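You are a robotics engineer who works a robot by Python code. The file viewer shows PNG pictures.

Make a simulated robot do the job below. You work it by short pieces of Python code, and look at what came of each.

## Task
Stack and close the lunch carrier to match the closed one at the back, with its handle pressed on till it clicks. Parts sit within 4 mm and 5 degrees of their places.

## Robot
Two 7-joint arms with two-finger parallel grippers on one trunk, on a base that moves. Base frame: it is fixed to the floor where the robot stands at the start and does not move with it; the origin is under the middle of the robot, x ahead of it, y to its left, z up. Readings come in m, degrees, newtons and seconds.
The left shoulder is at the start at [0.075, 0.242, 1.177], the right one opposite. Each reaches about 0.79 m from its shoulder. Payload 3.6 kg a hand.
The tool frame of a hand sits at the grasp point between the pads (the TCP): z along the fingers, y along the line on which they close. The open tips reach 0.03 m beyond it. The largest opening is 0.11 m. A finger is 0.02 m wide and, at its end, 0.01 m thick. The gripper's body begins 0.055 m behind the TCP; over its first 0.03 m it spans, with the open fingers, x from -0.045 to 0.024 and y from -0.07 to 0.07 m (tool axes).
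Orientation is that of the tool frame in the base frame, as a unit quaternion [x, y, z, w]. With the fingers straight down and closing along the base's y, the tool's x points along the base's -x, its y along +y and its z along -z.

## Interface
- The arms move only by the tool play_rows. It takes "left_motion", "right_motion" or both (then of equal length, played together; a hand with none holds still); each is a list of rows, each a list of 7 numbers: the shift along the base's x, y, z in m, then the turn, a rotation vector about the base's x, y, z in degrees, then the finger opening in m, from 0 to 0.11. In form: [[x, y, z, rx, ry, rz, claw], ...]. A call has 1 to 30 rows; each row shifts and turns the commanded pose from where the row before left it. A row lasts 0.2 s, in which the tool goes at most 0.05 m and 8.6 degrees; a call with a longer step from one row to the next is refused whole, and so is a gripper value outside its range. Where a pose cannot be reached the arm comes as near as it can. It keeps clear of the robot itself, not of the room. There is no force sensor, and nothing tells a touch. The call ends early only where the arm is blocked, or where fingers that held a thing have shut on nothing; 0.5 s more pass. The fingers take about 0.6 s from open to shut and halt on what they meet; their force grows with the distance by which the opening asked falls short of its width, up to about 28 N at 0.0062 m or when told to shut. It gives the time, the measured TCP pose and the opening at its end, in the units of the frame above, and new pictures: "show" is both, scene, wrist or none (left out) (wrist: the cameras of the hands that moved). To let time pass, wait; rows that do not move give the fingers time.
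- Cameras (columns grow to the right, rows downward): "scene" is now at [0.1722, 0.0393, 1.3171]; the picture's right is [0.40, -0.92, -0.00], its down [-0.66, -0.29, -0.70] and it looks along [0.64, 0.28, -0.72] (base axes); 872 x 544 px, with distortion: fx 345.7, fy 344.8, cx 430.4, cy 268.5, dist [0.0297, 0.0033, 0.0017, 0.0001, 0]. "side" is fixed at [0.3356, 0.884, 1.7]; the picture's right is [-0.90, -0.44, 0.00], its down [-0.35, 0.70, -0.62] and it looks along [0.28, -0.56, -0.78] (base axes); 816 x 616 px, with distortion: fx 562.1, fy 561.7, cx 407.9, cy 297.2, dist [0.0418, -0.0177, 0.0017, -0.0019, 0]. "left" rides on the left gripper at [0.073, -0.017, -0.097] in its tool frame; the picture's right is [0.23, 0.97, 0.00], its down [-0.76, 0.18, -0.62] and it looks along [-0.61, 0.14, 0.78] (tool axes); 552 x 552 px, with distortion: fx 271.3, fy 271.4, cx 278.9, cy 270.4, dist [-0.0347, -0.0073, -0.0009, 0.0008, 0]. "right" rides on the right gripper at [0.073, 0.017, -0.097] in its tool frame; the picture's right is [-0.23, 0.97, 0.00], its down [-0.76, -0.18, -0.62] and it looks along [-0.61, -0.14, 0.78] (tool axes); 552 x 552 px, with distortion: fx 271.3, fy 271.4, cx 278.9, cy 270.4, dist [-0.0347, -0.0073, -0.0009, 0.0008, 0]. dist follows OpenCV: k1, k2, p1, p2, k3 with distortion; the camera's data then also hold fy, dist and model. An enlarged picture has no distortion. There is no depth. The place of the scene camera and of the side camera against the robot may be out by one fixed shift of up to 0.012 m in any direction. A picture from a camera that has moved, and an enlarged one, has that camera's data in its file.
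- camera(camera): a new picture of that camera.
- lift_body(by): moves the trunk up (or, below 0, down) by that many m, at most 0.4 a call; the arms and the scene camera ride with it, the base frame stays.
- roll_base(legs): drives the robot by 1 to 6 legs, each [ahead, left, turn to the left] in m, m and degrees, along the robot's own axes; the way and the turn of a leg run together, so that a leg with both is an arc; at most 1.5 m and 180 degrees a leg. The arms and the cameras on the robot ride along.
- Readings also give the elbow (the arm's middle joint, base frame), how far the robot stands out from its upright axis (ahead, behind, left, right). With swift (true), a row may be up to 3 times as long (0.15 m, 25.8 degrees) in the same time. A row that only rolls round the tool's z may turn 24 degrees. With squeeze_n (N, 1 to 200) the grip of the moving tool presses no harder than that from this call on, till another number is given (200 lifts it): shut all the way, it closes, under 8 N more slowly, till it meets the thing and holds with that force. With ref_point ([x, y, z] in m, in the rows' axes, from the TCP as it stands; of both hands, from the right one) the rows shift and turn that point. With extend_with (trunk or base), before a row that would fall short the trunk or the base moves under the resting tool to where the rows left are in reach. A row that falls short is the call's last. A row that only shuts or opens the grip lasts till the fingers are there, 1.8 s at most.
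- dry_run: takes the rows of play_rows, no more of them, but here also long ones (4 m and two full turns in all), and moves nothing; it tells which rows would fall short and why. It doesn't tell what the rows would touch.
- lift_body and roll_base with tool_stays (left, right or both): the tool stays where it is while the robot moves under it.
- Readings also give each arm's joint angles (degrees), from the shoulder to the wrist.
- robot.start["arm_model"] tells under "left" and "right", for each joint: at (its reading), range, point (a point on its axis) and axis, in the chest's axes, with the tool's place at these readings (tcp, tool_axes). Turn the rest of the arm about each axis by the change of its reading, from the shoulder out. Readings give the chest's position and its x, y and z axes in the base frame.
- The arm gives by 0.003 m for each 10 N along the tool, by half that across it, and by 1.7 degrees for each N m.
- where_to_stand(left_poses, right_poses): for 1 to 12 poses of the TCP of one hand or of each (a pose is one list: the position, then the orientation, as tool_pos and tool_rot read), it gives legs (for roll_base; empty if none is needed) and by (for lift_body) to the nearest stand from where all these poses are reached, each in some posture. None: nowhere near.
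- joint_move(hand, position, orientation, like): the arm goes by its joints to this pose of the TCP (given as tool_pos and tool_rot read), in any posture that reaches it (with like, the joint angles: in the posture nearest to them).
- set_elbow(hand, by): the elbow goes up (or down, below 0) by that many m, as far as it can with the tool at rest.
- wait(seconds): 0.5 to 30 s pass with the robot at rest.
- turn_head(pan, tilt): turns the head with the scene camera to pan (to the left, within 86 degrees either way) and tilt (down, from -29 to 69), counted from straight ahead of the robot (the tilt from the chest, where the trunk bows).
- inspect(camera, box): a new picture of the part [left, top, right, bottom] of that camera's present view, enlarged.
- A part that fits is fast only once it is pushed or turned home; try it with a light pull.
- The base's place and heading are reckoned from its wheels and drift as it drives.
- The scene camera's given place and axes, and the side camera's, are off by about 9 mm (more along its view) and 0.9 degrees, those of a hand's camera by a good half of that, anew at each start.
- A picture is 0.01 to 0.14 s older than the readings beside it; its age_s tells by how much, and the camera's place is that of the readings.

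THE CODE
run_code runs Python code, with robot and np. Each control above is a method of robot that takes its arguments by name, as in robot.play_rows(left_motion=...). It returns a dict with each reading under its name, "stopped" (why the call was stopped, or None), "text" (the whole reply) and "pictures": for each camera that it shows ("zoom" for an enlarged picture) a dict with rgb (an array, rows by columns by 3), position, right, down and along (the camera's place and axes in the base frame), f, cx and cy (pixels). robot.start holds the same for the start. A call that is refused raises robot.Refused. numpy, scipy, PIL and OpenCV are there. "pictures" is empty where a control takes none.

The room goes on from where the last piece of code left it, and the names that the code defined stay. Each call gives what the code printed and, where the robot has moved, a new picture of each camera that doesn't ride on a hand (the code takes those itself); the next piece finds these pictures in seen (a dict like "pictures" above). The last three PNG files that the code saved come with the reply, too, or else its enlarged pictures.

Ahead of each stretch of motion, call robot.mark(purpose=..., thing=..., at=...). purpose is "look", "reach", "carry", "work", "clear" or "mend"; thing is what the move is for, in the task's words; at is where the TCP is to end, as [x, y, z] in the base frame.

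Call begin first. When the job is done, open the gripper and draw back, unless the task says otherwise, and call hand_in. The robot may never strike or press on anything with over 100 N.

Request:
begin()

```text
The code runs in /workdir/runs/start0.
time_s: 0.0
left_tool_pos: [0.4098, 0.3778, 1.1574]
left_tool_rot: [0.0, 1.0, 0.0, 0.0]
left_width: 0.1101
left_joint angles: [128.3, 71.3, -92.9, 108.4, 163.9, -143.1, 96.4]
left_elbow: [0.1866, 0.5271, 1.2384]
right_tool_pos: [0.4104, -0.0295, 1.1332]
right_tool_rot: [0.001, 1.0, 0.0, 0.0]
right_width: 0.1101
right_joint angles: [131.0, 17.8, -99.7, 102.1, -91.8, 102.4, -131.6]
right_elbow: [0.3377, -0.3111, 1.3339]
trunk travel left (down, up): [-0.293, 0.47]
robot x, y, heading: [0.001, 0.0051, 0.1]
stands out: [0.47, 0.311, 0.594, 0.367]
chest position: [0.0564, -0.0004, 1.1789]
chest axes: [[0.988, 0.0, -0.1545], [0.0, 1.0, -0.0002], [0.1545, 0.0002, 0.988]]
head pan, tilt: [23.5, 45.6]
at 0 s; pictures: scene, side
```

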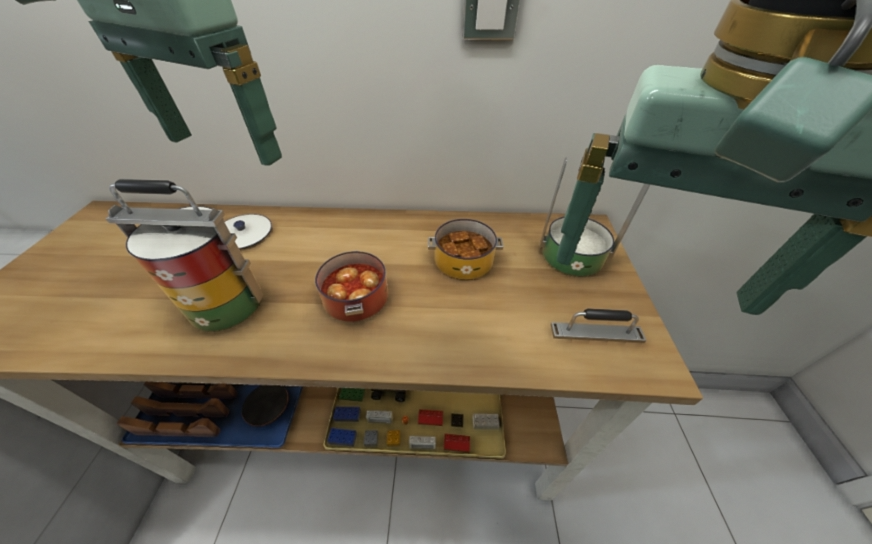

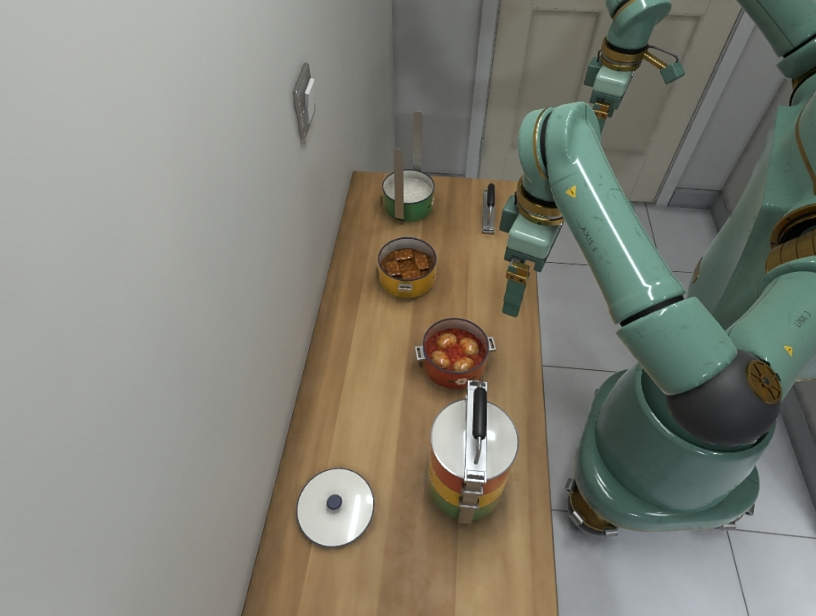

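```python
print(robot.start.keys())
print(robot.start['arm_model'])
for k,v in robot.start['pictures'].items():
    print(k,{a:b for a,b in v.items() if a!='rgb'})
from PIL import Image
def sv(p,n): Image.fromarray(np.asarray(p['rgb']).astype(np.uint8)).save(n)
Z={}
def zoom(cam,box,name):
    r=robot.inspect(camera=cam,box=box); p=r['pictures']['zoom']; Z[name]=p; sv(p,name+'.png'); print(name,p['rgb'].shape,{a:b for a,b in p.items() if a!='rgb'}); return p
zoom('scene',[90,160,290,350],'s_model');
zoom('side',[400,360,560,540],'d_model');
zoom('side',[350,95,510,245],'d_base');
```

```text
dict_keys(['stopped', 'text', 'time_s', 'left_tool_pos', 'left_tool_rot', 'left_width', 'left_joint angles', 'left_elbow', 'right_tool_pos', 'right_tool_rot', 'right_width', 'right_joint angles', 'right_elbow', 'trunk travel left (down, up)', 'robot x, y, heading', 'stands out', 'chest position', 'chest axes', 'head pan, tilt', 'pictures', 'arm_model'])
{'left': {'at': [128.29, 71.32, -92.87, 108.39, 163.86, -143.14, 96.4], 'range': [[-66.0, 170.0], [-23.0, 147.0], [-147.0, 147.0], [2.0, 144.0], [-164.0, 164.0], [-164.0, 164.0], [-172.0, 172.0]], 'point': [[0.0194, 0.1735, 0.0002], [0.0194, 0.2415, 0.0002], [0.0429, 0.3302, 0.0188], [0.1203, 0.5277, 0.0782], [0.1947, 0.4955, 0.1308], [0.3229, 0.3775, 0.2203], [0.3314, 0.3775, 0.166]], 'axis': [[0.0, -1.0, -0.0002], [-0.6201, -0.0001, 0.7845], [-0.2513, -0.9473, -0.1988], [0.5822, 0.0162, -0.8129], [-0.6546, 0.6024, -0.4568], [-0.9277, 0.0958, 0.3608], [-0.1549, 0.0, 0.9879]], 'slides': [False, False, False, False, False, False, False], 'tcp': [0.3523, 0.3775, 0.0326], 'tool_axes': [[-0.9879, -0.0009, -0.1549], [-0.0009, 1.0, -0.0002], [0.1549, 0.0, -0.9879]]}, 'right': {'at': [131.0, 17.77, -99.69, 102.14, -91.8, 102.38, -131.57], 'range':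 [[-66.0, 170.0], [-23.0, 147.0], [-147.0, 147.0], [2.0, 144.0], [-164.0, 164.0], [-164.0, 164.0], [-172.0, 172.0]], 'point': [[0.0194, -0.1739, 0.0002], [0.0194, -0.2419, 0.0002], [0.0866, -0.2705, 0.0587], [0.2534, -0.3098, 0.1972], [0.2924, -0.2223, 0.2097], [0.3274, -0.03, 0.1975], [0.3359, -0.03, 0.1432]], 'axis': [[0.0, -1.0, -0.0002], [0.6564, 0.0001, -0.7544], [0.7184, -0.3054, 0.625], [-0.6083, 0.1602, 0.7774], [0.1789, 0.9819, -0.0623], [-0.5633, 0.5743, -0.594], [0.1542, 0.0002, -0.988]], 'slides': [False, False, False, False, False, False, False], 'tcp': [0.3567, -0.0299, 0.0098], 'tool_axes': [[-0.988, -0.0005, -0.1542], [-0.0005, 1.0, 0.0001], [0.1542, 0.0002, -0.988]]}}
scene {'position': array([0.1722, 0.0393, 1.3171]), 'right': array([ 3.986e-01, -9.171e-01, -1.000e-04]), 'down': array([-0.6559, -0.2851, -0.699 ]), 'along': array([ 0.641 ,  0.2787, -0.7152]), 'f': 345.7, 'cx': 430.4, 'cy': 268.5, 'fy': 344.8, 'dist': array([0.0297, 0.0033, 0.0017, 0.0001, 0.    ]), 'model': 'radial', 'age_s': 0.077}
right {'position': array([ 0.3377, -0.0126,  1.2309]), 'right': array([2.262e-01, 9.741e-01, 2.000e-04]), 'down': array([ 0.7629, -0.1772,  0.6218]), 'along': array([ 0.6056, -0.1405, -0.7832]), 'f': 271.3, 'cx': 278.9, 'cy': 270.4, 'fy': 271.4, 'dist': array([-0.0347, -0.0073, -0.0009,  0.0008,  0.    ]), 'model': 'radial', 'age_s': 0.079}
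left {'position': array([0.3391, 0.3605, 1.2537]), 'right': array([-2.271e-01,  9.738e-01,  2.000e-04]), 'down': array([0.7616, 0.1774, 0.6234]), 'along': array([ 0.607 ,  0.1418, -0.7819]), 'f': 271.3, 'cx': 278.9, 'cy': 270.4, 'fy': 271.4, 'dist': array([-0.0347, -0.0073, -0.0009,  0.0008,  0.    ]), 'model': 'radial', 'age_s': 0.065}
side {'position': array([0.3356, 0.884 , 1.7   ]), 'right': array([-0.8957, -0.4448,  0.    ]), 'down': array([-0.3485,  0.7019, -0.6212]), 'along': array([ 0.2763, -0.5564, -0.7837]), 'f': 562.1, 'cx': 407.9, 'cy': 297.2, 'fy': 561.7, 'dist': array([ 0.0418, -0.0177,  0.0017, -0.0019,  0.    ]), 'model': 'radial', 'age_s': 0.093}
s_model (545, 872, 3) {'position': array([0.1722, 0.0393, 1.3171]), 'right': array([ 3.986e-01, -9.171e-01, -1.000e-04]), 'down': array([-0.6559, -0.2851, -0.699 ]), 'along': array([ 0.641 ,  0.2787, -0.7152]), 'f': 995.9, 'cx': 1112.9, 'cy': 311.6, 'age_s': 0.077}
d_model (612, 816, 3) {'position': array([0.3356, 0.884 , 1.7   ]), 'right': array([-0.8957, -0.4448,  0.    ]), 'down': array([-0.3485,  0.7019, -0.6212]), 'along': array([ 0.2763, -0.5564, -0.7837]), 'f': 1930.5, 'cx': 160.8, 'cy': -215.0, 'age_s': 0.093}
d_base (612, 816, 3) {'position': array([0.3356, 0.884 , 1.7   ]), 'right': array([-0.8957, -0.4448,  0.    ]), 'down': array([-0.3485,  0.7019, -0.6212]), 'along': array([ 0.2763, -0.5564, -0.7837]), 'f': 2301.1, 'cx': 317.4, 'cy': 825.7, 'age_s': 0.093}
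at 0 s; pictures: s_model.png, d_model.png, d_base.png
```

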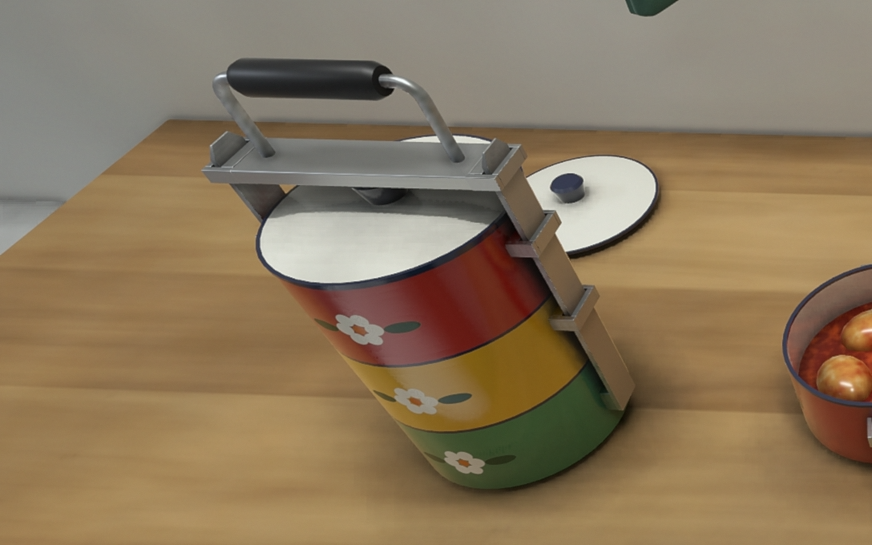

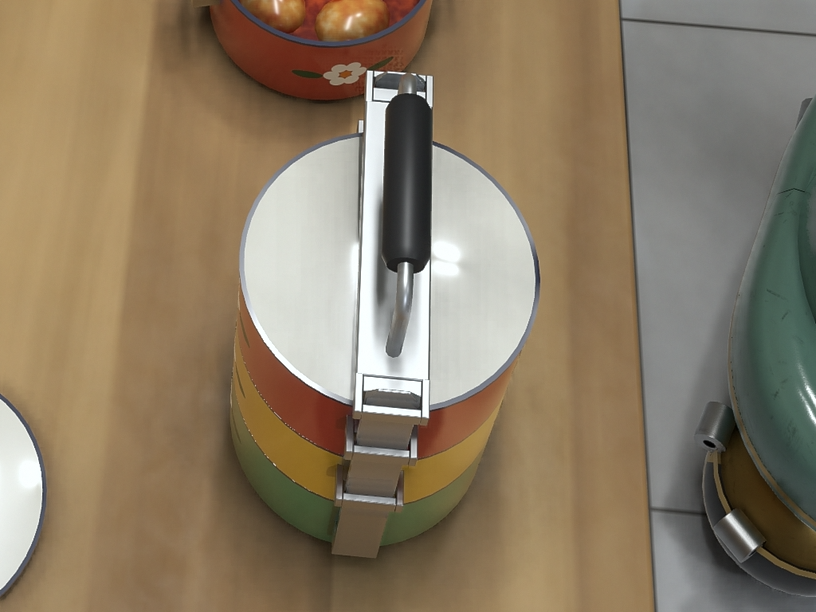

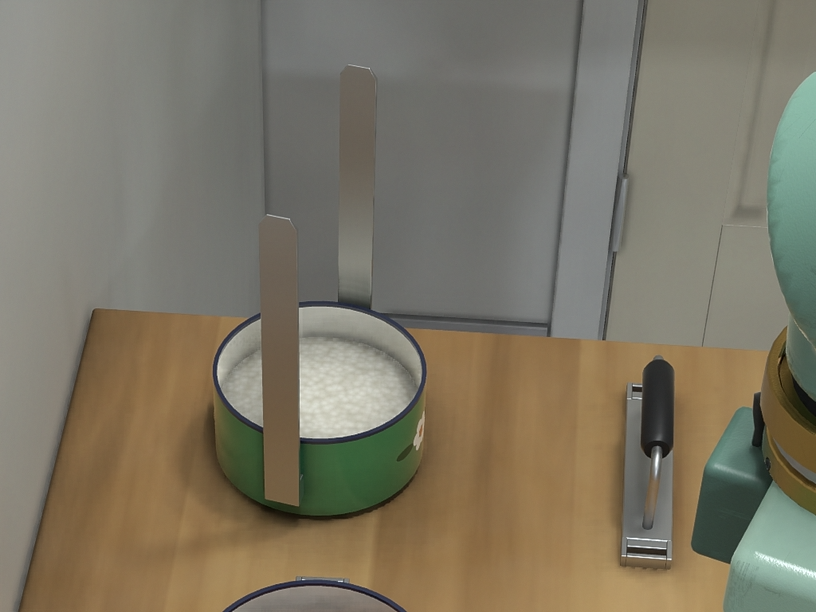

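```python
zoom('scene',[295,235,415,330],'s_red');
zoom('scene',[410,205,520,290],'s_yel');
zoom('scene',[520,140,680,290],'s_base');
```

```text
s_red (545, 872, 3) {'position': array([0.1722, 0.0393, 1.3171]), 'right': array([ 3.986e-01, -9.171e-01, -1.000e-04]), 'down': array([-0.6559, -0.2851, -0.699 ]), 'along': array([ 0.641 ,  0.2787, -0.7152]), 'f': 1979.2, 'cx': 865.8, 'cy': 192.4, 'age_s': 0.077}
s_yel (545, 872, 3) {'position': array([0.1722, 0.0393, 1.3171]), 'right': array([ 3.986e-01, -9.171e-01, -1.000e-04]), 'down': array([-0.6559, -0.2851, -0.699 ]), 'along': array([ 0.641 ,  0.2787, -0.7152]), 'f': 2212.4, 'cx': 215.0, 'cy': 407.2, 'age_s': 0.077}
s_base (545, 872, 3) {'position': array([0.1722, 0.0393, 1.3171]), 'right': array([ 3.986e-01, -9.171e-01, -1.000e-04]), 'down': array([-0.6559, -0.2851, -0.699 ]), 'along': array([ 0.641 ,  0.2787, -0.7152]), 'f': 1258.0, 'cx': -173.2, 'cy': 466.9, 'age_s': 0.077}
at 0 s; pictures: s_red.png, s_yel.png, s_base.png
```

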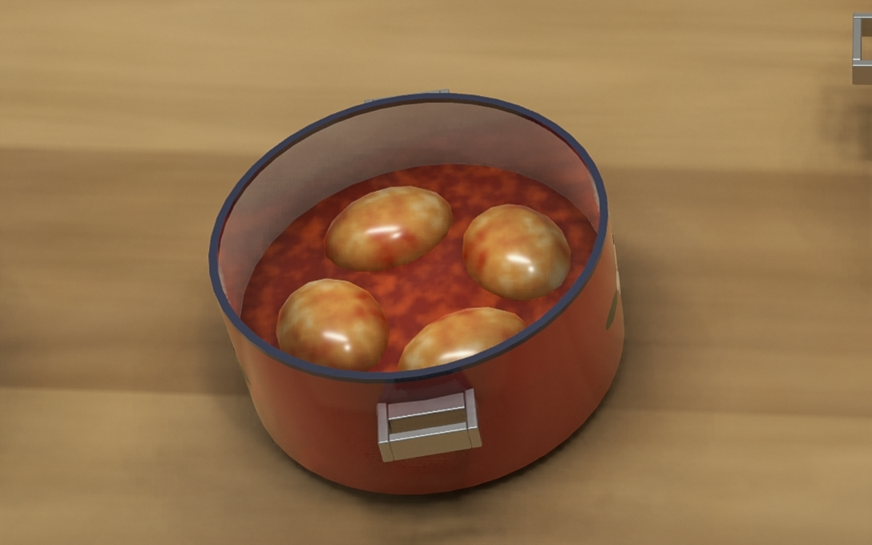

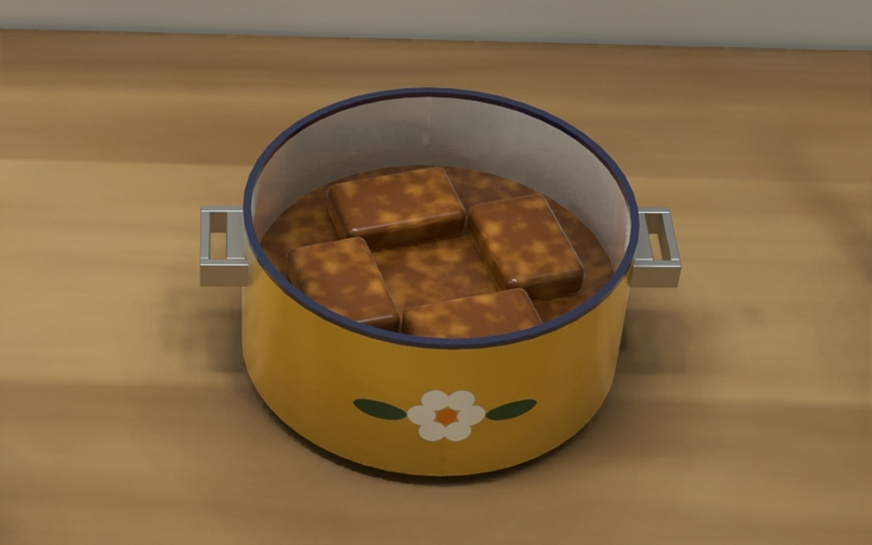

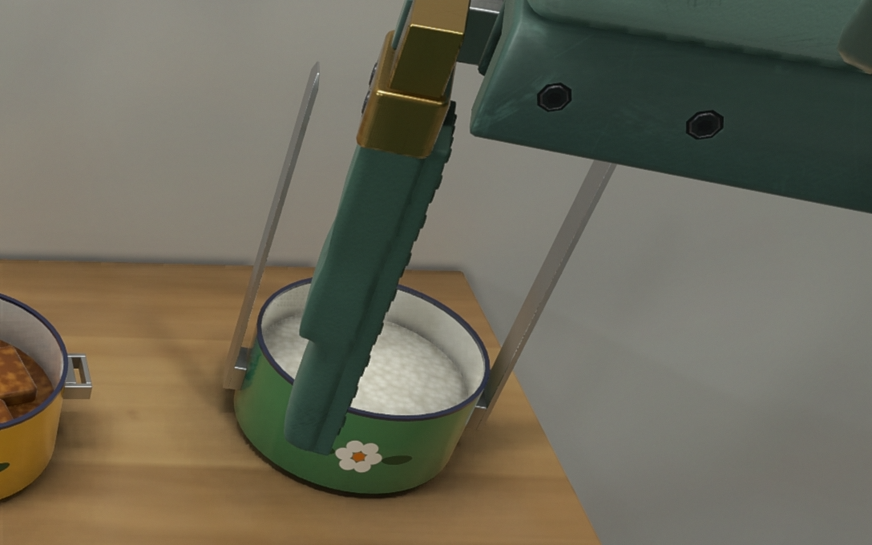

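```python
zoom('side',[400,305,510,400],'d_red');
zoom('side',[355,222,460,310],'d_yel');
zoom('side',[280,455,390,560],'d_lid');
```

```text
d_red (612, 816, 3) {'position': array([0.3356, 0.884 , 1.7   ]), 'right': array([-0.8957, -0.4448,  0.    ]), 'down': array([-0.3485,  0.7019, -0.6212]), 'along': array([ 0.2763, -0.5564, -0.7837]), 'f': 3625.1, 'cx': 104.3, 'cy': -50.0, 'age_s': 0.093}
d_yel (612, 816, 3) {'position': array([0.3356, 0.884 , 1.7   ]), 'right': array([-0.8957, -0.4448,  0.    ]), 'down': array([-0.3485,  0.7019, -0.6212]), 'along': array([ 0.2763, -0.5564, -0.7837]), 'f': 3906.1, 'cx': 410.4, 'cy': 522.7, 'age_s': 0.093}
d_lid (612, 816, 3) {'position': array([0.3356, 0.884 , 1.7   ]), 'right': array([-0.8957, -0.4448,  0.    ]), 'down': array([-0.3485,  0.7019, -0.6212]), 'along': array([ 0.2763, -0.5564, -0.7837]), 'f': 3322.8, 'cx': 834.7, 'cy': -926.6, 'age_s': 0.093}
at 0 s; pictures: d_red.png, d_yel.png, d_lid.png
```

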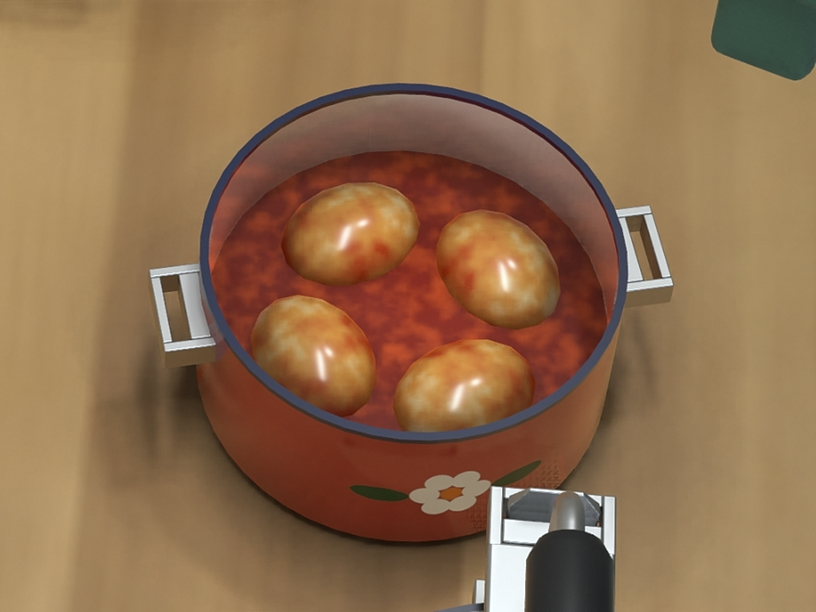

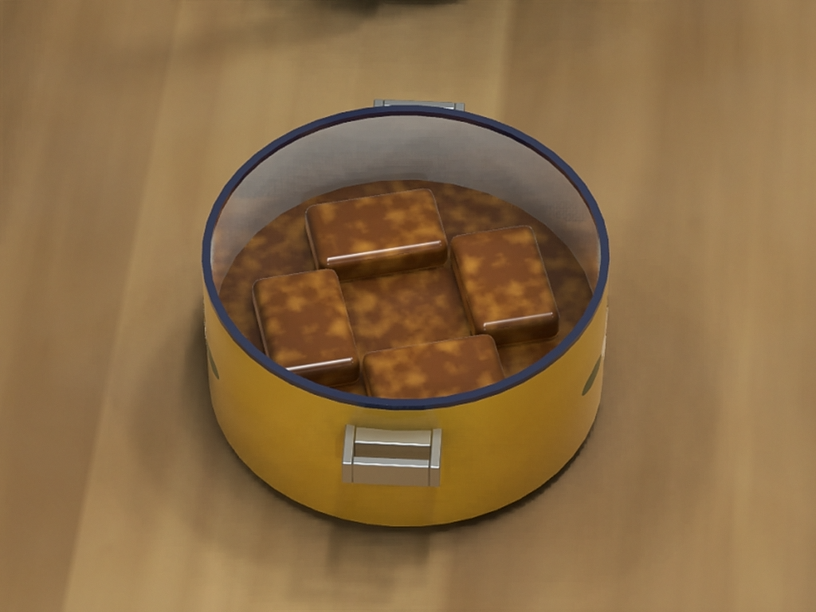

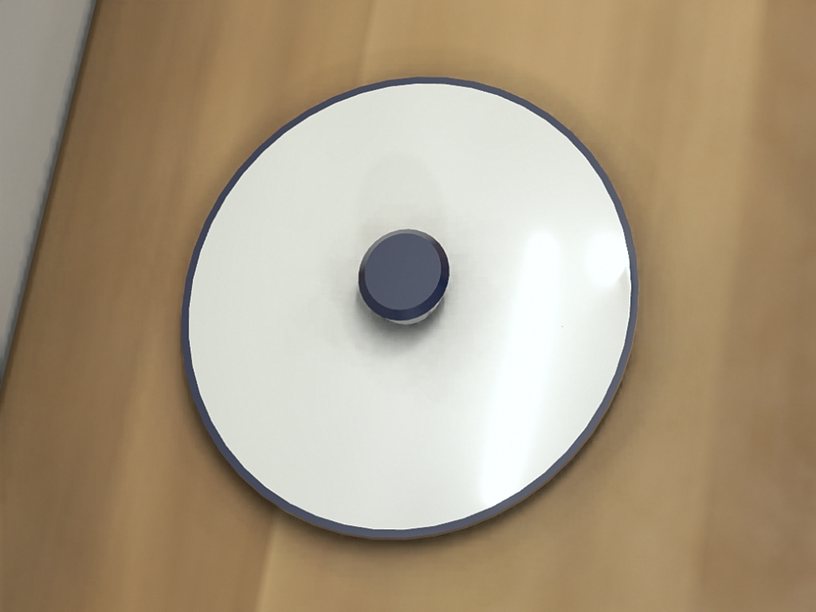

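```python
zoom('scene',[535,290,660,360],'s_han');
sv(robot.start['pictures']['left'],'l0.png'); sv(robot.start['pictures']['right'],'r0.png')
```

```text
s_han (545, 872, 3) {'position': array([0.1722, 0.0393, 1.3171]), 'right': array([ 3.986e-01, -9.171e-01, -1.000e-04]), 'down': array([-0.6559, -0.2851, -0.699 ]), 'along': array([ 0.641 ,  0.2787, -0.7152]), 'f': 2462.8, 'cx': -741.1, 'cy': -127.0, 'age_s': 0.077}
at 0 s; pictures: s_han.png, l0.png, r0.png
```

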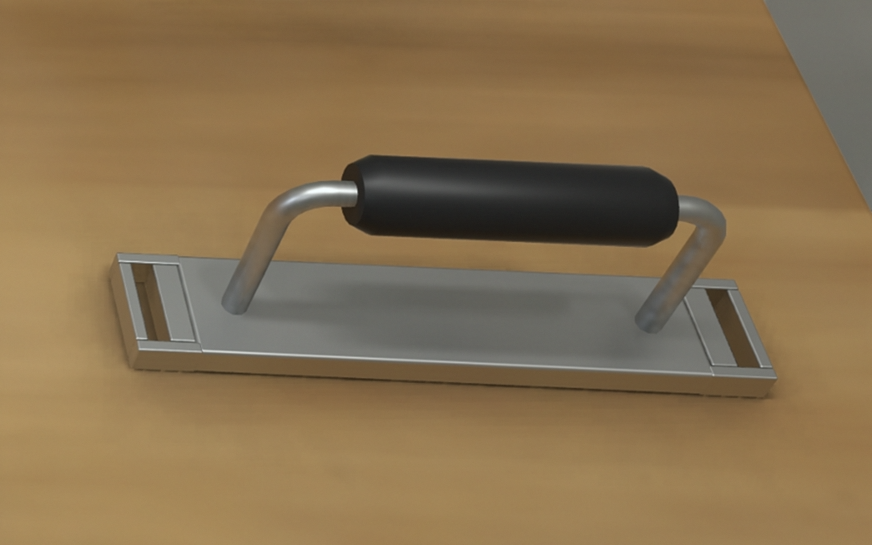

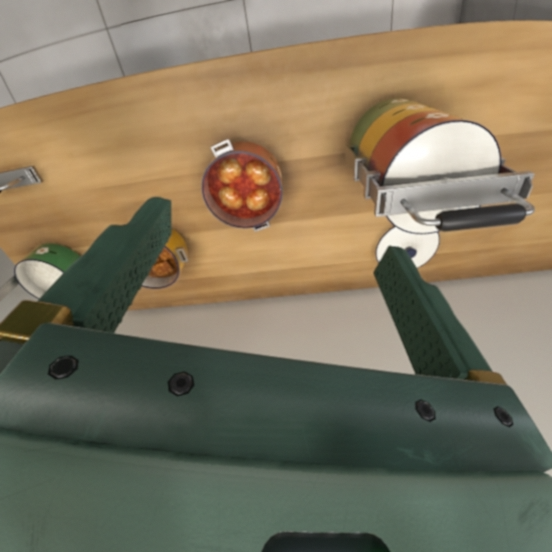

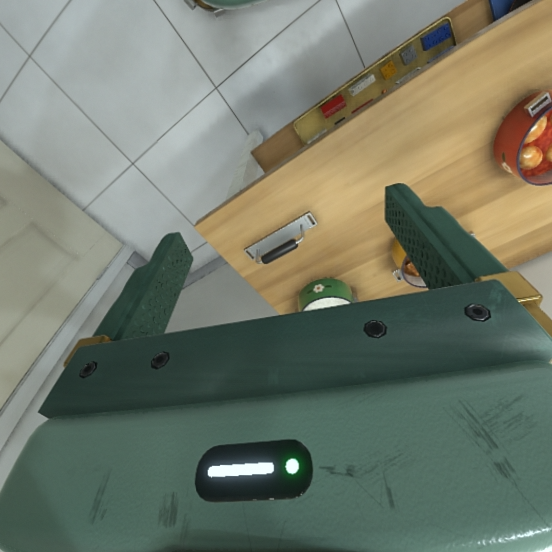

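```python
import cv2
from scipy.spatial.transform import Rotation as Rot
from scipy.optimize import least_squares
np.set_printoptions(precision=4,suppress=True,linewidth=150)
def Rc(p):
    M=np.stack([p['right'],p['down'],p['along']],1).astype(float)
    U,_,Vt=np.linalg.svd(M); return U@Vt
def Kd(p):
    K=np.array([[p['f'],0,p['cx']],[0,p.get('fy',p['f']),p['cy']],[0,0,1.]]); d=np.array(p.get('dist',np.zeros(5)),float); return K,d
def ray(p,uv):
    K,d=Kd(p); uv=np.array(uv,float); one=uv.ndim==1
    n=cv2.undistortPoints(uv.reshape(-1,1,2),K,d).reshape(-1,2)
    v=np.c_[n,np.ones(len(n))]@Rc(p).T; v/=np.linalg.norm(v,axis=1)[:,None]
    return v[0] if one else v
def proj(p,X):
    X=np.array(X,float); one=X.ndim==1
    c=(X.reshape(-1,3)-p['position'])@Rc(p); x=c[:,0]/c[:,2]; y=c[:,1]/c[:,2]
    K,d=Kd(p); r2=x*x+y*y; k=1+d[0]*r2+d[1]*r2**2+d[4]*r2**3
    xd=x*k+2*d[2]*x*y+d[3]*(r2+2*x*x); yd=y*k+d[2]*(r2+2*y*y)+2*d[3]*x*y
    uv=np.c_[K[0,0]*xd+K[0,2],K[1,1]*yd+K[1,2]]
    return uv[0] if one else uv
def onz(p,uv,z):
    v=ray(p,uv); o=np.array(p['position'])
    return o+v*((z-o[2])/v[...,2:3])
def tri(*obs):
    A=np.zeros((3,3)); b=np.zeros(3); L=[]
    for p,uv in obs:
        v=ray(p,uv); P=np.eye(3)-np.outer(v,v); A+=P; b+=P@p['position']; L.append((P,p['position']))
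    X=np.linalg.solve(A,b); return X,[round(float(np.linalg.norm(P@(X-o))),4) for P,o in L]
S0=robot.start['pictures']
print('tablecorner',tri((Z['s_base'],(463,271)),(Z['d_base'],(94,309))))
print('railL',tri((Z['s_base'],(317,63)),(Z['d_base'],(279,216))))
print('han BL',tri((Z['s_han'],(116,254)),(Z['d_base'],(621,557))))
print('han FL',tri((Z['s_han'],(137,349)),(Z['d_base'],(672,559))))
print('han BR',tri((Z['s_han'],(735,280)),(Z['d_base'],(627,384))))
print('knob',tri((Z['s_model'],(567,181)),(Z['d_lid'],(403,271))))
print('yel lug',tri((Z['s_yel'],(201,208)),(Z['d_yel'],(343,462))),tri((Z['s_yel'],(200,265)),(Z['d_yel'],(439,467))))
print('red lug',tri((Z['s_red'],(380,442)),(Z['d_red'],(673,285))),tri((Z['s_red'],(479,427)),(Z['d_red'],(650,207))))
print('model han',tri((Z['s_model'],(203,170)),(Z['d_model'],(429,417))),tri((Z['s_model'],(497,177)),(Z['d_model'],(433,76))),tri((Z['s_model'],(522,145)),(Z['d_model'],(367,71))))
```

```text
tablecorner (array([ 0.9679, -0.0745,  0.7939]), [0.0118, 0.0118])
railL (array([0.7714, 0.0525, 1.0135]), [0.0118, 0.0118])
han BL (array([ 0.5948, -0.011 ,  0.7941]), [0.007, 0.007])
han FL (array([ 0.5684, -0.0211,  0.7944]), [0.0064, 0.0064])
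han BR (array([ 0.6479, -0.1547,  0.7919]), [0.01, 0.01])
knob (array([0.5653, 0.6729, 0.8346]), [0.0004, 0.0004])
yel lug (array([0.6677, 0.2634, 0.8474]), [0.0051, 0.0051]) (array([0.6428, 0.2527, 0.8471]), [0.0051, 0.0051])
red lug (array([0.4414, 0.3137, 0.8461]), [0.0007, 0.0007]) (array([0.4577, 0.2905, 0.8449]), [0.0016, 0.0016])
model han (array([0.3591, 0.6139, 1.0114]), [0.003, 0.003]) (array([0.4125, 0.4793, 1.0083]), [0.0001, 0.0001]) (array([0.4376, 0.489 , 1.0081]), [0.0001, 0.0001])
at 0 s; pictures: none, as the robot has not moved
```

```python
def zoom(cam,box,name):
    r=robot.inspect(camera=cam,box=box); p=r['pictures']['zoom']; p['cam']=cam; Z[name]=p; sv(p,name+'.png'); return p
for k in Z: Z[k]['cam']='scene' if k[0]=='s' else 'side'
zoom('left',[190,130,300,240],'l_red');
zoom('left',[340,85,545,290],'l_model');
zoom('right',[185,185,365,325],'r_han');
```

```text
at 0 s; pictures: l_red.png, l_model.png, r_han.png
```

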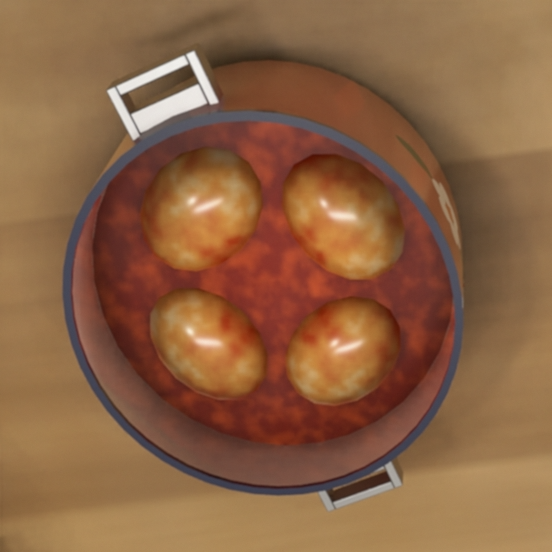

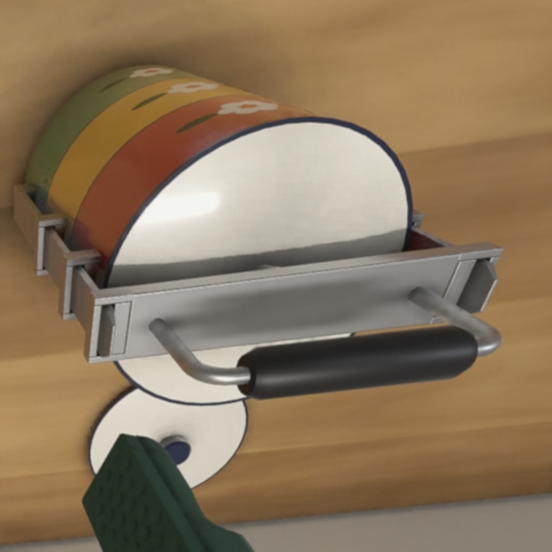

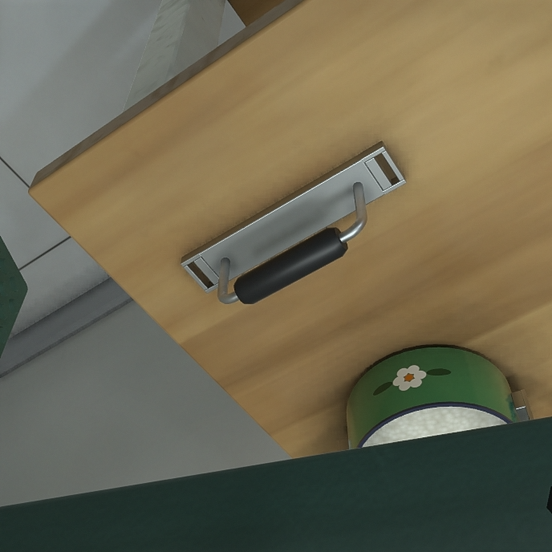

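```python
zoom('scene',[90,10,310,180],'s_lg');
zoom('scene',[540,120,872,330],'s_rg');
zoom('side',[460,200,590,330],'d_lg');
```

```text
at 0 s; pictures: s_lg.png, s_rg.png, d_lg.png
```

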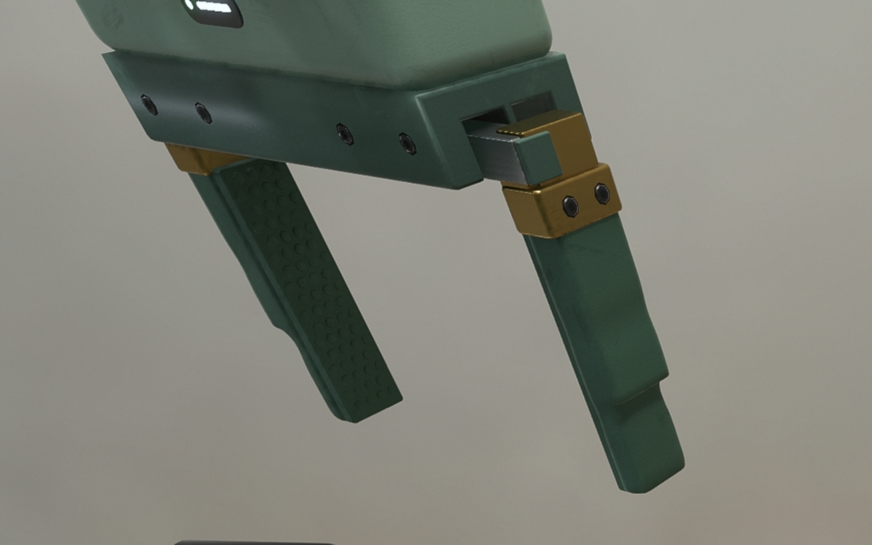

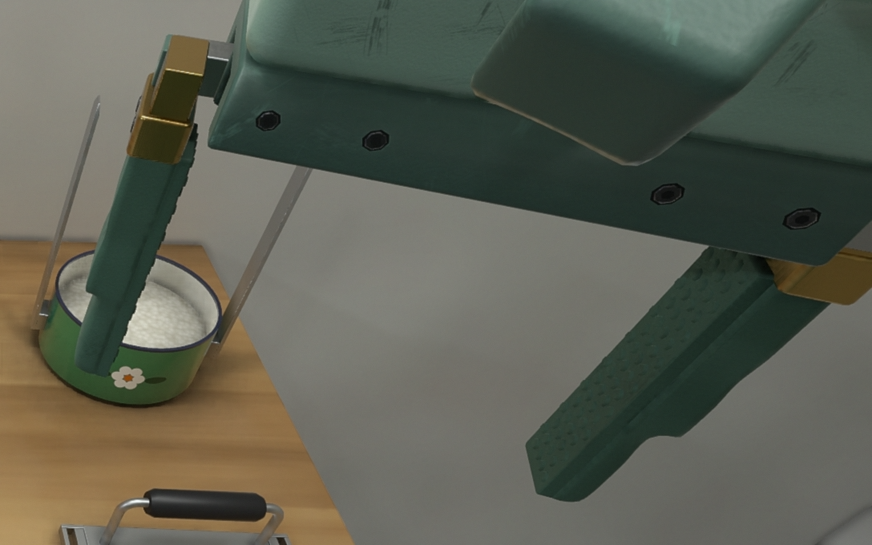

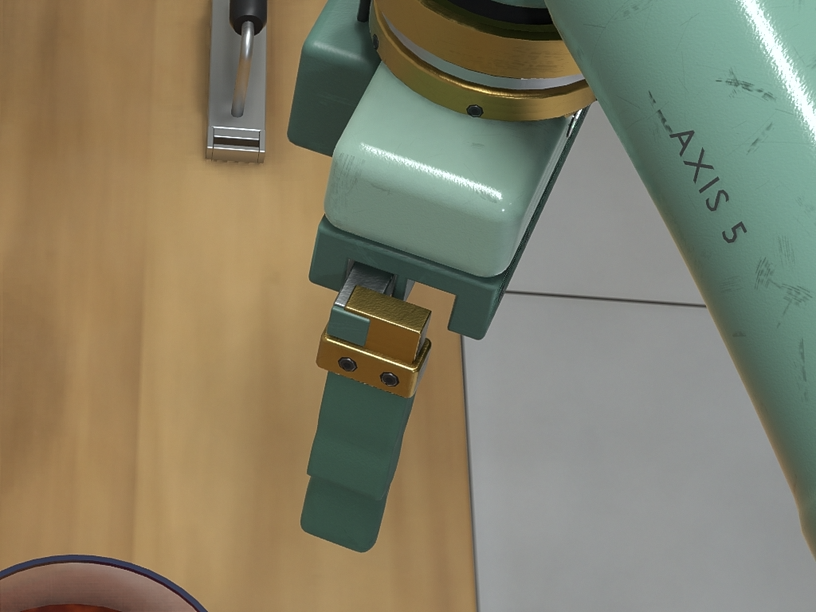

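```python
zoom('right',[80,220,210,350],'r_f1');
zoom('right',[370,170,510,310],'r_f2');
zoom('right',[452,80,552,195],'r_red');
```

```text
at 0 s; pictures: r_f1.png, r_f2.png, r_red.png
```

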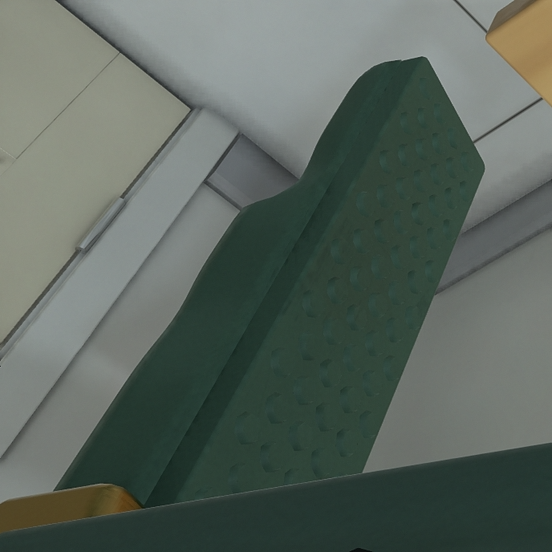

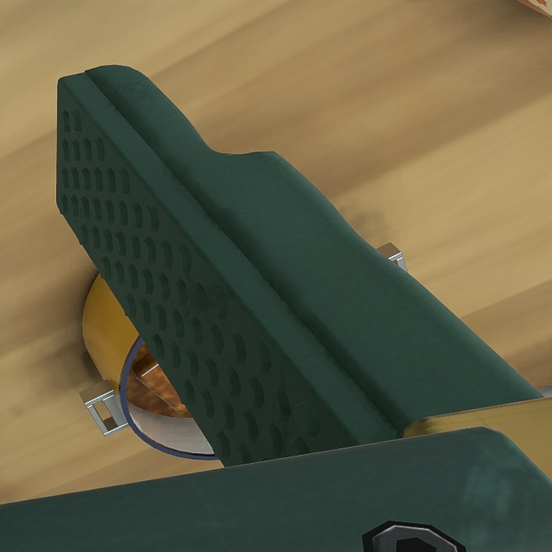

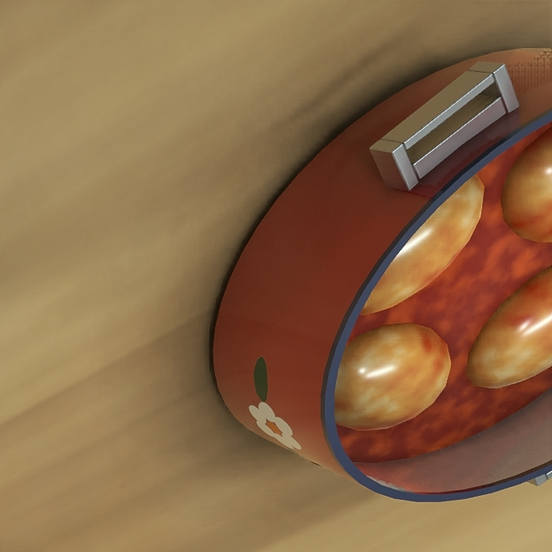

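```python
from scipy.ndimage import map_coordinates
for k in ['left','right','scene','side']:
    S0[k]['cam']=k; Z[k+'0']=S0[k]
def TT(r,h): return np.array(r[h+'_tool_pos'],float),Rot.from_quat(r[h+'_tool_rot']).as_matrix()
for k in Z: Z[k]['T']={h:TT(robot.start,h) for h in['left','right']}; Z[k]['w']={'left':.1101,'right':.1101}; Z[k]['stand']=0
PAR={}  # name:(value,prior mean,prior sd)
def par(n,v,sd): v=np.atleast_1d(np.array(v,float)); PAR[n]=[v.copy(),v.copy(),np.broadcast_to(np.array(sd,float),v.shape).copy()]
d2r=np.pi/180
par('scene',[0]*6,[.008]*3+[.7*d2r]*3); par('side',[0]*6,[.009]*3+[.7*d2r]*3)
par('left',[0]*6,[.003]*3+[.35*d2r]*3); par('right',[0]*6,[.003]*3+[.35*d2r]*3)
par('zt',.79,.05); par('H',.056,.02); par('R',.058,.02); par('Lo',.073,.02); par('Lw',.014,.01); par('Lz',.05,.02)
par('red',[.51,.35,.65],[.1,.1,1]); par('yel',[.68,.19,1.95],[.1,.1,1]); par('grn',[.79,-.02,1.8],[.1,.1,1]); par('han',[.61,-.09,1.95],[.1,.1,1]); par('mod',[.4,.55,1.95],[.1,.1,1]); par('lid',[.565,.673],.1)
par('Hl',.074,.02); par('Hw',.014,.01); par('Ht',.008,.005); par('Mz',.2,.05); par('Kz',.025,.02); par('Dz',.005,.01)
par('Rr',.067,.02); par('Rz',.21,.05); par('Fz',.028,.02)
par('fw',.01,.0005); par('scr',[.024,.032,.055,-.065],.01); par('scr2',[.006,.015,-.05],.01)
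par('tcB',[.96,-.07],.1); par('tcF',[.55,-.23],.1)
def cur(): return {k:(v[0] if len(v[0])>1 else v[0][0]) for k,v in PAR.items()}
def Rz(a): c,s=np.cos(a),np.sin(a); return np.array([[c,-s,0],[s,c,0],[0,0,1.]])
def standT(P,s):
    # reckoned frame at stand s -> world
    if s==0: return np.eye(3),np.zeros(3)
    q=P['st%d'%s]; c=np.array([.7,0.05,0]); R=Rz(q[2]); return R,c-R@c+np.array([q[0],q[1],0])
def fix(p,P=None):
    P=P or cur(); e=P[p.get('err',p['cam'])]; 
    if '_R' not in p: p['_R']=Rc(p)
    R0=p['_R']; R=R0@cv2.Rodrigues(np.array(e[3:]))[0]; o=p['position']+R0@e[:3]
    if p['cam']!='side':
        A,t=standT(P,p['stand']); R=A@R; o=A@o+t
    q=dict(p); q['position']=o; q['right'],q['down'],q['along']=R.T; q['_R']=R; return q
def toolW(P,p,h):
    A,t=standT(P,p['stand']); o,R=p['T'][h]; return A@o+t,A@R
def tp(h,f): 
    def g(P,p): o,R=toolW(P,p,h); return o+R@np.array(f(P,p['w'][h]))
    return g
def fing(h,sx,sy): return tp(h,lambda P,w:[sx*P['fw'],sy*w/2,.03])
def screw(h,i): return tp(h,lambda P,w:[P['scr'][0],np.sign(i)*P['scr'][abs(i)],P['scr'][3]])
def screw2(h,sx,sy): return tp(h,lambda P,w:[sx*P['scr2'][0],sy*(w/2+P['scr2'][1]),P['scr2'][2]])
def pose(P,p,o):
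    q=P[o]
    if len(q)==6 and o.startswith('in'):   # held in hand: inR_..., inL_...
        t,R=toolW(P,p,'right' if o[2]=='R' else 'left'); return t+R@q[:3],R@np.diag([1.,-1,-1])@cv2.Rodrigues(np.array(q[3:]))[0]
    if len(q)==6: return np.array([q[0],q[1],P['zt']+q[3]]),Rz(q[2])@cv2.Rodrigues(np.array([q[4],q[5],0]))[0]
    return np.array([q[0],q[1],P['zt']+(q[3] if len(q)>3 else 0)]),Rz(q[2] if len(q)>2 else 0)
def op(o,f):
    def g(P,p): t,R=pose(P,p,o); return t+R@np.array(f(P))
    return g
def lug(o,sx,sy): return op(o,lambda P:[sx*P['Lo'],sy*P['Lw'],P['Lz']])
def hcor(o,sx,sy): return op(o,lambda P:[sx*P['Hl'],sy*P['Hw'],P['Mz'] if o=='mod' else P['Ht']])
OBS=[]; RIM=[]
def ob(n,uv,g,sd=1.5,tag=''): OBS.append((n,np.array(uv,float),g,sd,tag))
ob('r_f1',(426,56),fing('right',1,-1),3); ob('r_f1',(486,168),fing('right',-1,-1),3)
ob('r_f2',(58,78),fing('right',1,1),3); ob('r_f2',(56,208),fing('right',-1,1),3)
ob('s_lg',(356,423),fing('left',1,1),2); ob('s_lg',(404,400),fing('left',-1,1),2)
ob('s_rg',(525,445),fing('right',-1,-1),2); ob('s_rg',(536,494),fing('right',1,-1),2)
ob('l_model',(120,433),fing('left',1,1),2); ob('l_model',(81,500),fing('left',-1,1),2)
ob('left0',(171.5,200),fing('left',1,-1),1.5);ob('left0',(171.5,232),fing('left',-1,-1),2)
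for i,a,b in zip([2,1,-1,-2],[(268,120),(375,140),(667,194),(801,218)],[(149,104),(203,113),(344,133),(407,143)]): ob('s_rg',a,screw('right',i)); ob('s_lg',b,screw('left',i))
for i,a,b in zip([-2,-1,1,2],[(88,370),(160,360),(375,328),(477,312)],[(63,367),(181,383),(426,410),(503,416)]): ob('right0',a,screw('right',i),1); ob('left0',b,screw('left',i),1)
ob('d_lg',(347,364),screw2('left',-1,1)); ob('d_lg',(389,379),screw2('left',1,1)); ob('s_lg',(571,206),screw2('left',1,-1)); ob('s_lg',(602,194),screw2('left',-1,-1))
# red: +x axis away from robot
ob('s_red',(380,442),lug('red',-1,1)); ob('s_red',(479,427),lug('red',-1,-1))
ob('d_red',(673,285),lug('red',-1,1)); ob('d_red',(650,207),lug('red',-1,-1)); ob('d_red',(149,270),lug('red',1,-1)); ob('d_red',(163,351),lug('red',1,1))
ob('l_red',(107,90),lug('red',-1,-1)); ob('l_red',(194,51),lug('red',-1,1)); ob('l_red',(329,511),lug('red',1,-1)); ob('l_red',(402,485),lug('red',1,1))
ob('r_red',(391,153),lug('red',-1,-1),2); ob('r_red',(504,63),lug('red',-1,1),2)
# yellow: +x axis to the left; +y toward robot
ob('s_yel',(201,208),lug('yel',1,-1)); ob('s_yel',(200,265),lug('yel',1,1)); ob('s_yel',(669,208),lug('yel',-1,-1)); ob('s_yel',(682,266),lug('yel',-1,1))
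ob('d_yel',(343,462),lug('yel',1,-1)); ob('d_yel',(439,467),lug('yel',1,1)); ob('d_yel',(374,99),lug('yel',-1,-1)); ob('d_yel',(465,103),lug('yel',-1,1))
ob('r_f2',(84,403),lug('yel',-1,1)); ob('r_f2',(104,437),lug('yel',-1,-1))
ob('s_han',(116,254),hcor('han',1,-1)); ob('s_han',(137,349),hcor('han',1,1)); ob('s_han',(735,280),hcor('han',-1,-1)); ob('s_han',(777,378),hcor('han',-1,1))
ob('d_base',(621,557),hcor('han',1,-1)); ob('d_base',(672,559),hcor('han',1,1)); ob('d_base',(627,384),hcor('han',-1,-1))
ob('r_han',(383,146),hcor('han',1,1)); ob('r_han',(406,182),hcor('han',1,-1)); ob('r_han',(180,264),hcor('han',-1,1)); ob('r_han',(207,293),hcor('han',-1,-1))
ob('s_model',(203,170),hcor('mod',1,1)); ob('s_model',(497,177),hcor('mod',-1,1)); ob('s_model',(522,145),hcor('mod',-1,-1))
ob('d_model',(429,417),hcor('mod',1,1)); ob('d_model',(433,76),hcor('mod',-1,1)); ob('d_model',(367,71),hcor('mod',-1,-1)); ob('d_model',(354,411),hcor('mod',1,-1))
ob('l_model',(503,248),hcor('mod',1,1)); ob('l_model',(95,298),hcor('mod',-1,1)); ob('l_model',(89,362),hcor('mod',-1,-1))
kn=op('lid',lambda P:[0,0,P['Kz']])
ob('s_model',(567,181),kn); ob('d_lid',(403,271),kn,2)
ob('s_base',(463,271),op('tcB',lambda P:[0,0,0]),2); ob('d_base',(94,309),op('tcB',lambda P:[0,0,0]),2)
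ob('r_han',(28,191),op('tcF',lambda P:[0,0,0]),3); ob('scene0',(702.5,398),op('tcF',lambda P:[0,0,0]),1.5)
def railtop(o,sx): return op(o,lambda P:[sx*P['Rr'],0,P['Rz']])
ob('s_base',(317,63),railtop('grn',1),2); ob('d_base',(279,216),railtop('grn',1)); ob('d_base',(359,66),railtop('grn',-1))
fl=lambda o,s:op(o,lambda P:[0,s*(P['R']+.001),P['Fz']])
ob('s_base',(358,456),fl('grn',1)); ob('r_han',(409,377),fl('grn',1)); ob('s_yel',(446,416),fl('yel',1)); ob('d_red',(450,493),fl('red',1)); ob('r_red',(274,427),fl('red',-1)); ob('s_model',(464,463),fl('mod',1))
def solve(free=None,verbose=True,obs=None,rims=None):
    obs=OBS if obs is None else obs; rims=RIM if rims is None else rims
    names=[k for k in PAR if free is None or k in free]; x0=np.concatenate([PAR[k][0] for k in names]); mu=np.concatenate([PAR[k][1] for k in names]); sd=np.concatenate([PAR[k][2] for k in names])
    def un(x):
        P=cur(); i=0
        for k in names: n=len(PAR[k][0]); P[k]=x[i:i+n] if n>1 else x[i]; i+=n
        return P
    def res(x,split=False):
        P=un(x); C={}; out=[]
        def cam(n):
            if n not in C: C[n]=fix(Z[n],P)
            return C[n]
        for n,uv,g,s,tag in obs: out.append((proj(cam(n),g(P,Z[n]))-uv)/s)
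        for n,nc,o,zf,s in rims:
            c=cam(n); t,R=pose(P,Z[n],o); oo=R.T@(c['position']-t); v=nc@c['_R'].T@R; z,rad=zf(P)
            X=oo+v*((z-oo[2])/v[:,2:3]); out.append((np.hypot(X[:,0],X[:,1])-rad)/s)
        if split: return out
        return np.concatenate(out+[(x-mu)/sd])
    r=least_squares(res,x0,x_scale=np.minimum(sd,.01),loss='soft_l1',f_scale=2.,max_nfev=30)
    cov=np.linalg.inv(r.jac.T@r.jac); se=np.sqrt(np.diag(cov)); i=0
    for k in names:
        n=len(PAR[k][0]); PAR[k][0]=r.x[i:i+n].copy()
        if verbose: print(k,r.x[i:i+n],'+-',se[i:i+n])
        i+=n
    o=res(r.x,True); print('cost',r.cost,len(r.fun)-len(x0))
    for (n,uv,g,s,tag),e in zip(obs,o):
        if np.abs(e).max()>1.8: print('  out',n,uv,e*s)
    for rr,e in zip(rims,o[len(obs):]):
        if verbose: print('  rim',rr[0],rr[2],len(e),'mean %.2f rms %.2f mm'%(e.mean()*rr[4]*1e3,np.sqrt((e**2).mean())*rr[4]*1e3))
_Rc=Rc
def Rc(p): return p['_R'] if '_R' in p else _Rc(p)
import time; t=time.time(); solve(); print(time.time()-t)
```

```text
scene [-0.0044  0.0064  0.0247  0.0047 -0.0027  0.0049] +- [0.0005 0.0006 0.0003 0.0018 0.0012 0.0008]
side [-0.0016  0.0005 -0.0049  0.0044  0.0029  0.0017] +- [0.0013 0.0011 0.0024 0.0013 0.0021 0.0016]
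left [-0.0003 -0.0061  0.0046 -0.001  -0.0031  0.0002] +- [0.0002 0.0003 0.0003 0.0021 0.0017 0.0017]
right [-0.0012  0.0026 -0.0012 -0.0048  0.002   0.0073] +- [0.0002 0.0003 0.0003 0.0021 0.0011 0.0012]
zt [0.7995] +- [0.0021]
H [0.056] +- [0.02]
R [0.0588] +- [0.0004]
Lo [0.0725] +- [0.0002]
Lw [0.0137] +- [0.0001]
Lz [0.0498] +- [0.0018]
red [0.5072 0.3422 0.6103] +- [0.0008 0.0006 0.0025]
yel [0.6789 0.1916 1.9706] +- [0.0012 0.0005 0.0028]
grn [ 0.7752 -0.0097  1.7216] +- [0.0015 0.0008 0.0079]
han [ 0.597  -0.0718  1.9222] +- [0.0014 0.0005 0.0027]
mod [0.4004 0.5453 1.9298] +- [0.0004 0.0007 0.0032]
lid [0.5679 0.6696] +- [0.0011 0.0014]
Hl [0.0726] +- [0.0002]
Hw [0.0136] +- [0.0001]
Ht [0.0085] +- [0.0018]
Mz [0.2022] +- [0.002]
Kz [0.0292] +- [0.0021]
Dz [0.005] +- [0.01]
Rr [0.067] +- [0.0007]
Rz [0.2119] +- [0.002]
Fz [0.0321] +- [0.0018]
fw [0.0096] +- [0.0002]
scr [ 0.0229  0.0251  0.0457 -0.0635] +- [0.0003 0.0001 0.0002 0.0003]
scr2 [ 0.0054  0.0168 -0.0479] +- [0.0002 0.0005 0.0004]
tcB [ 0.9563 -0.0646] +- [0.0029 0.0015]
tcF [ 0.5432 -0.2189] +- [0.0021 0.0018]
cost 27.65535427014313 180
  out r_f2 [58. 78.] [-6.0778  1.4212]
7.653409004211426
at 0 s; pictures: none, as the robot has not moved
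```

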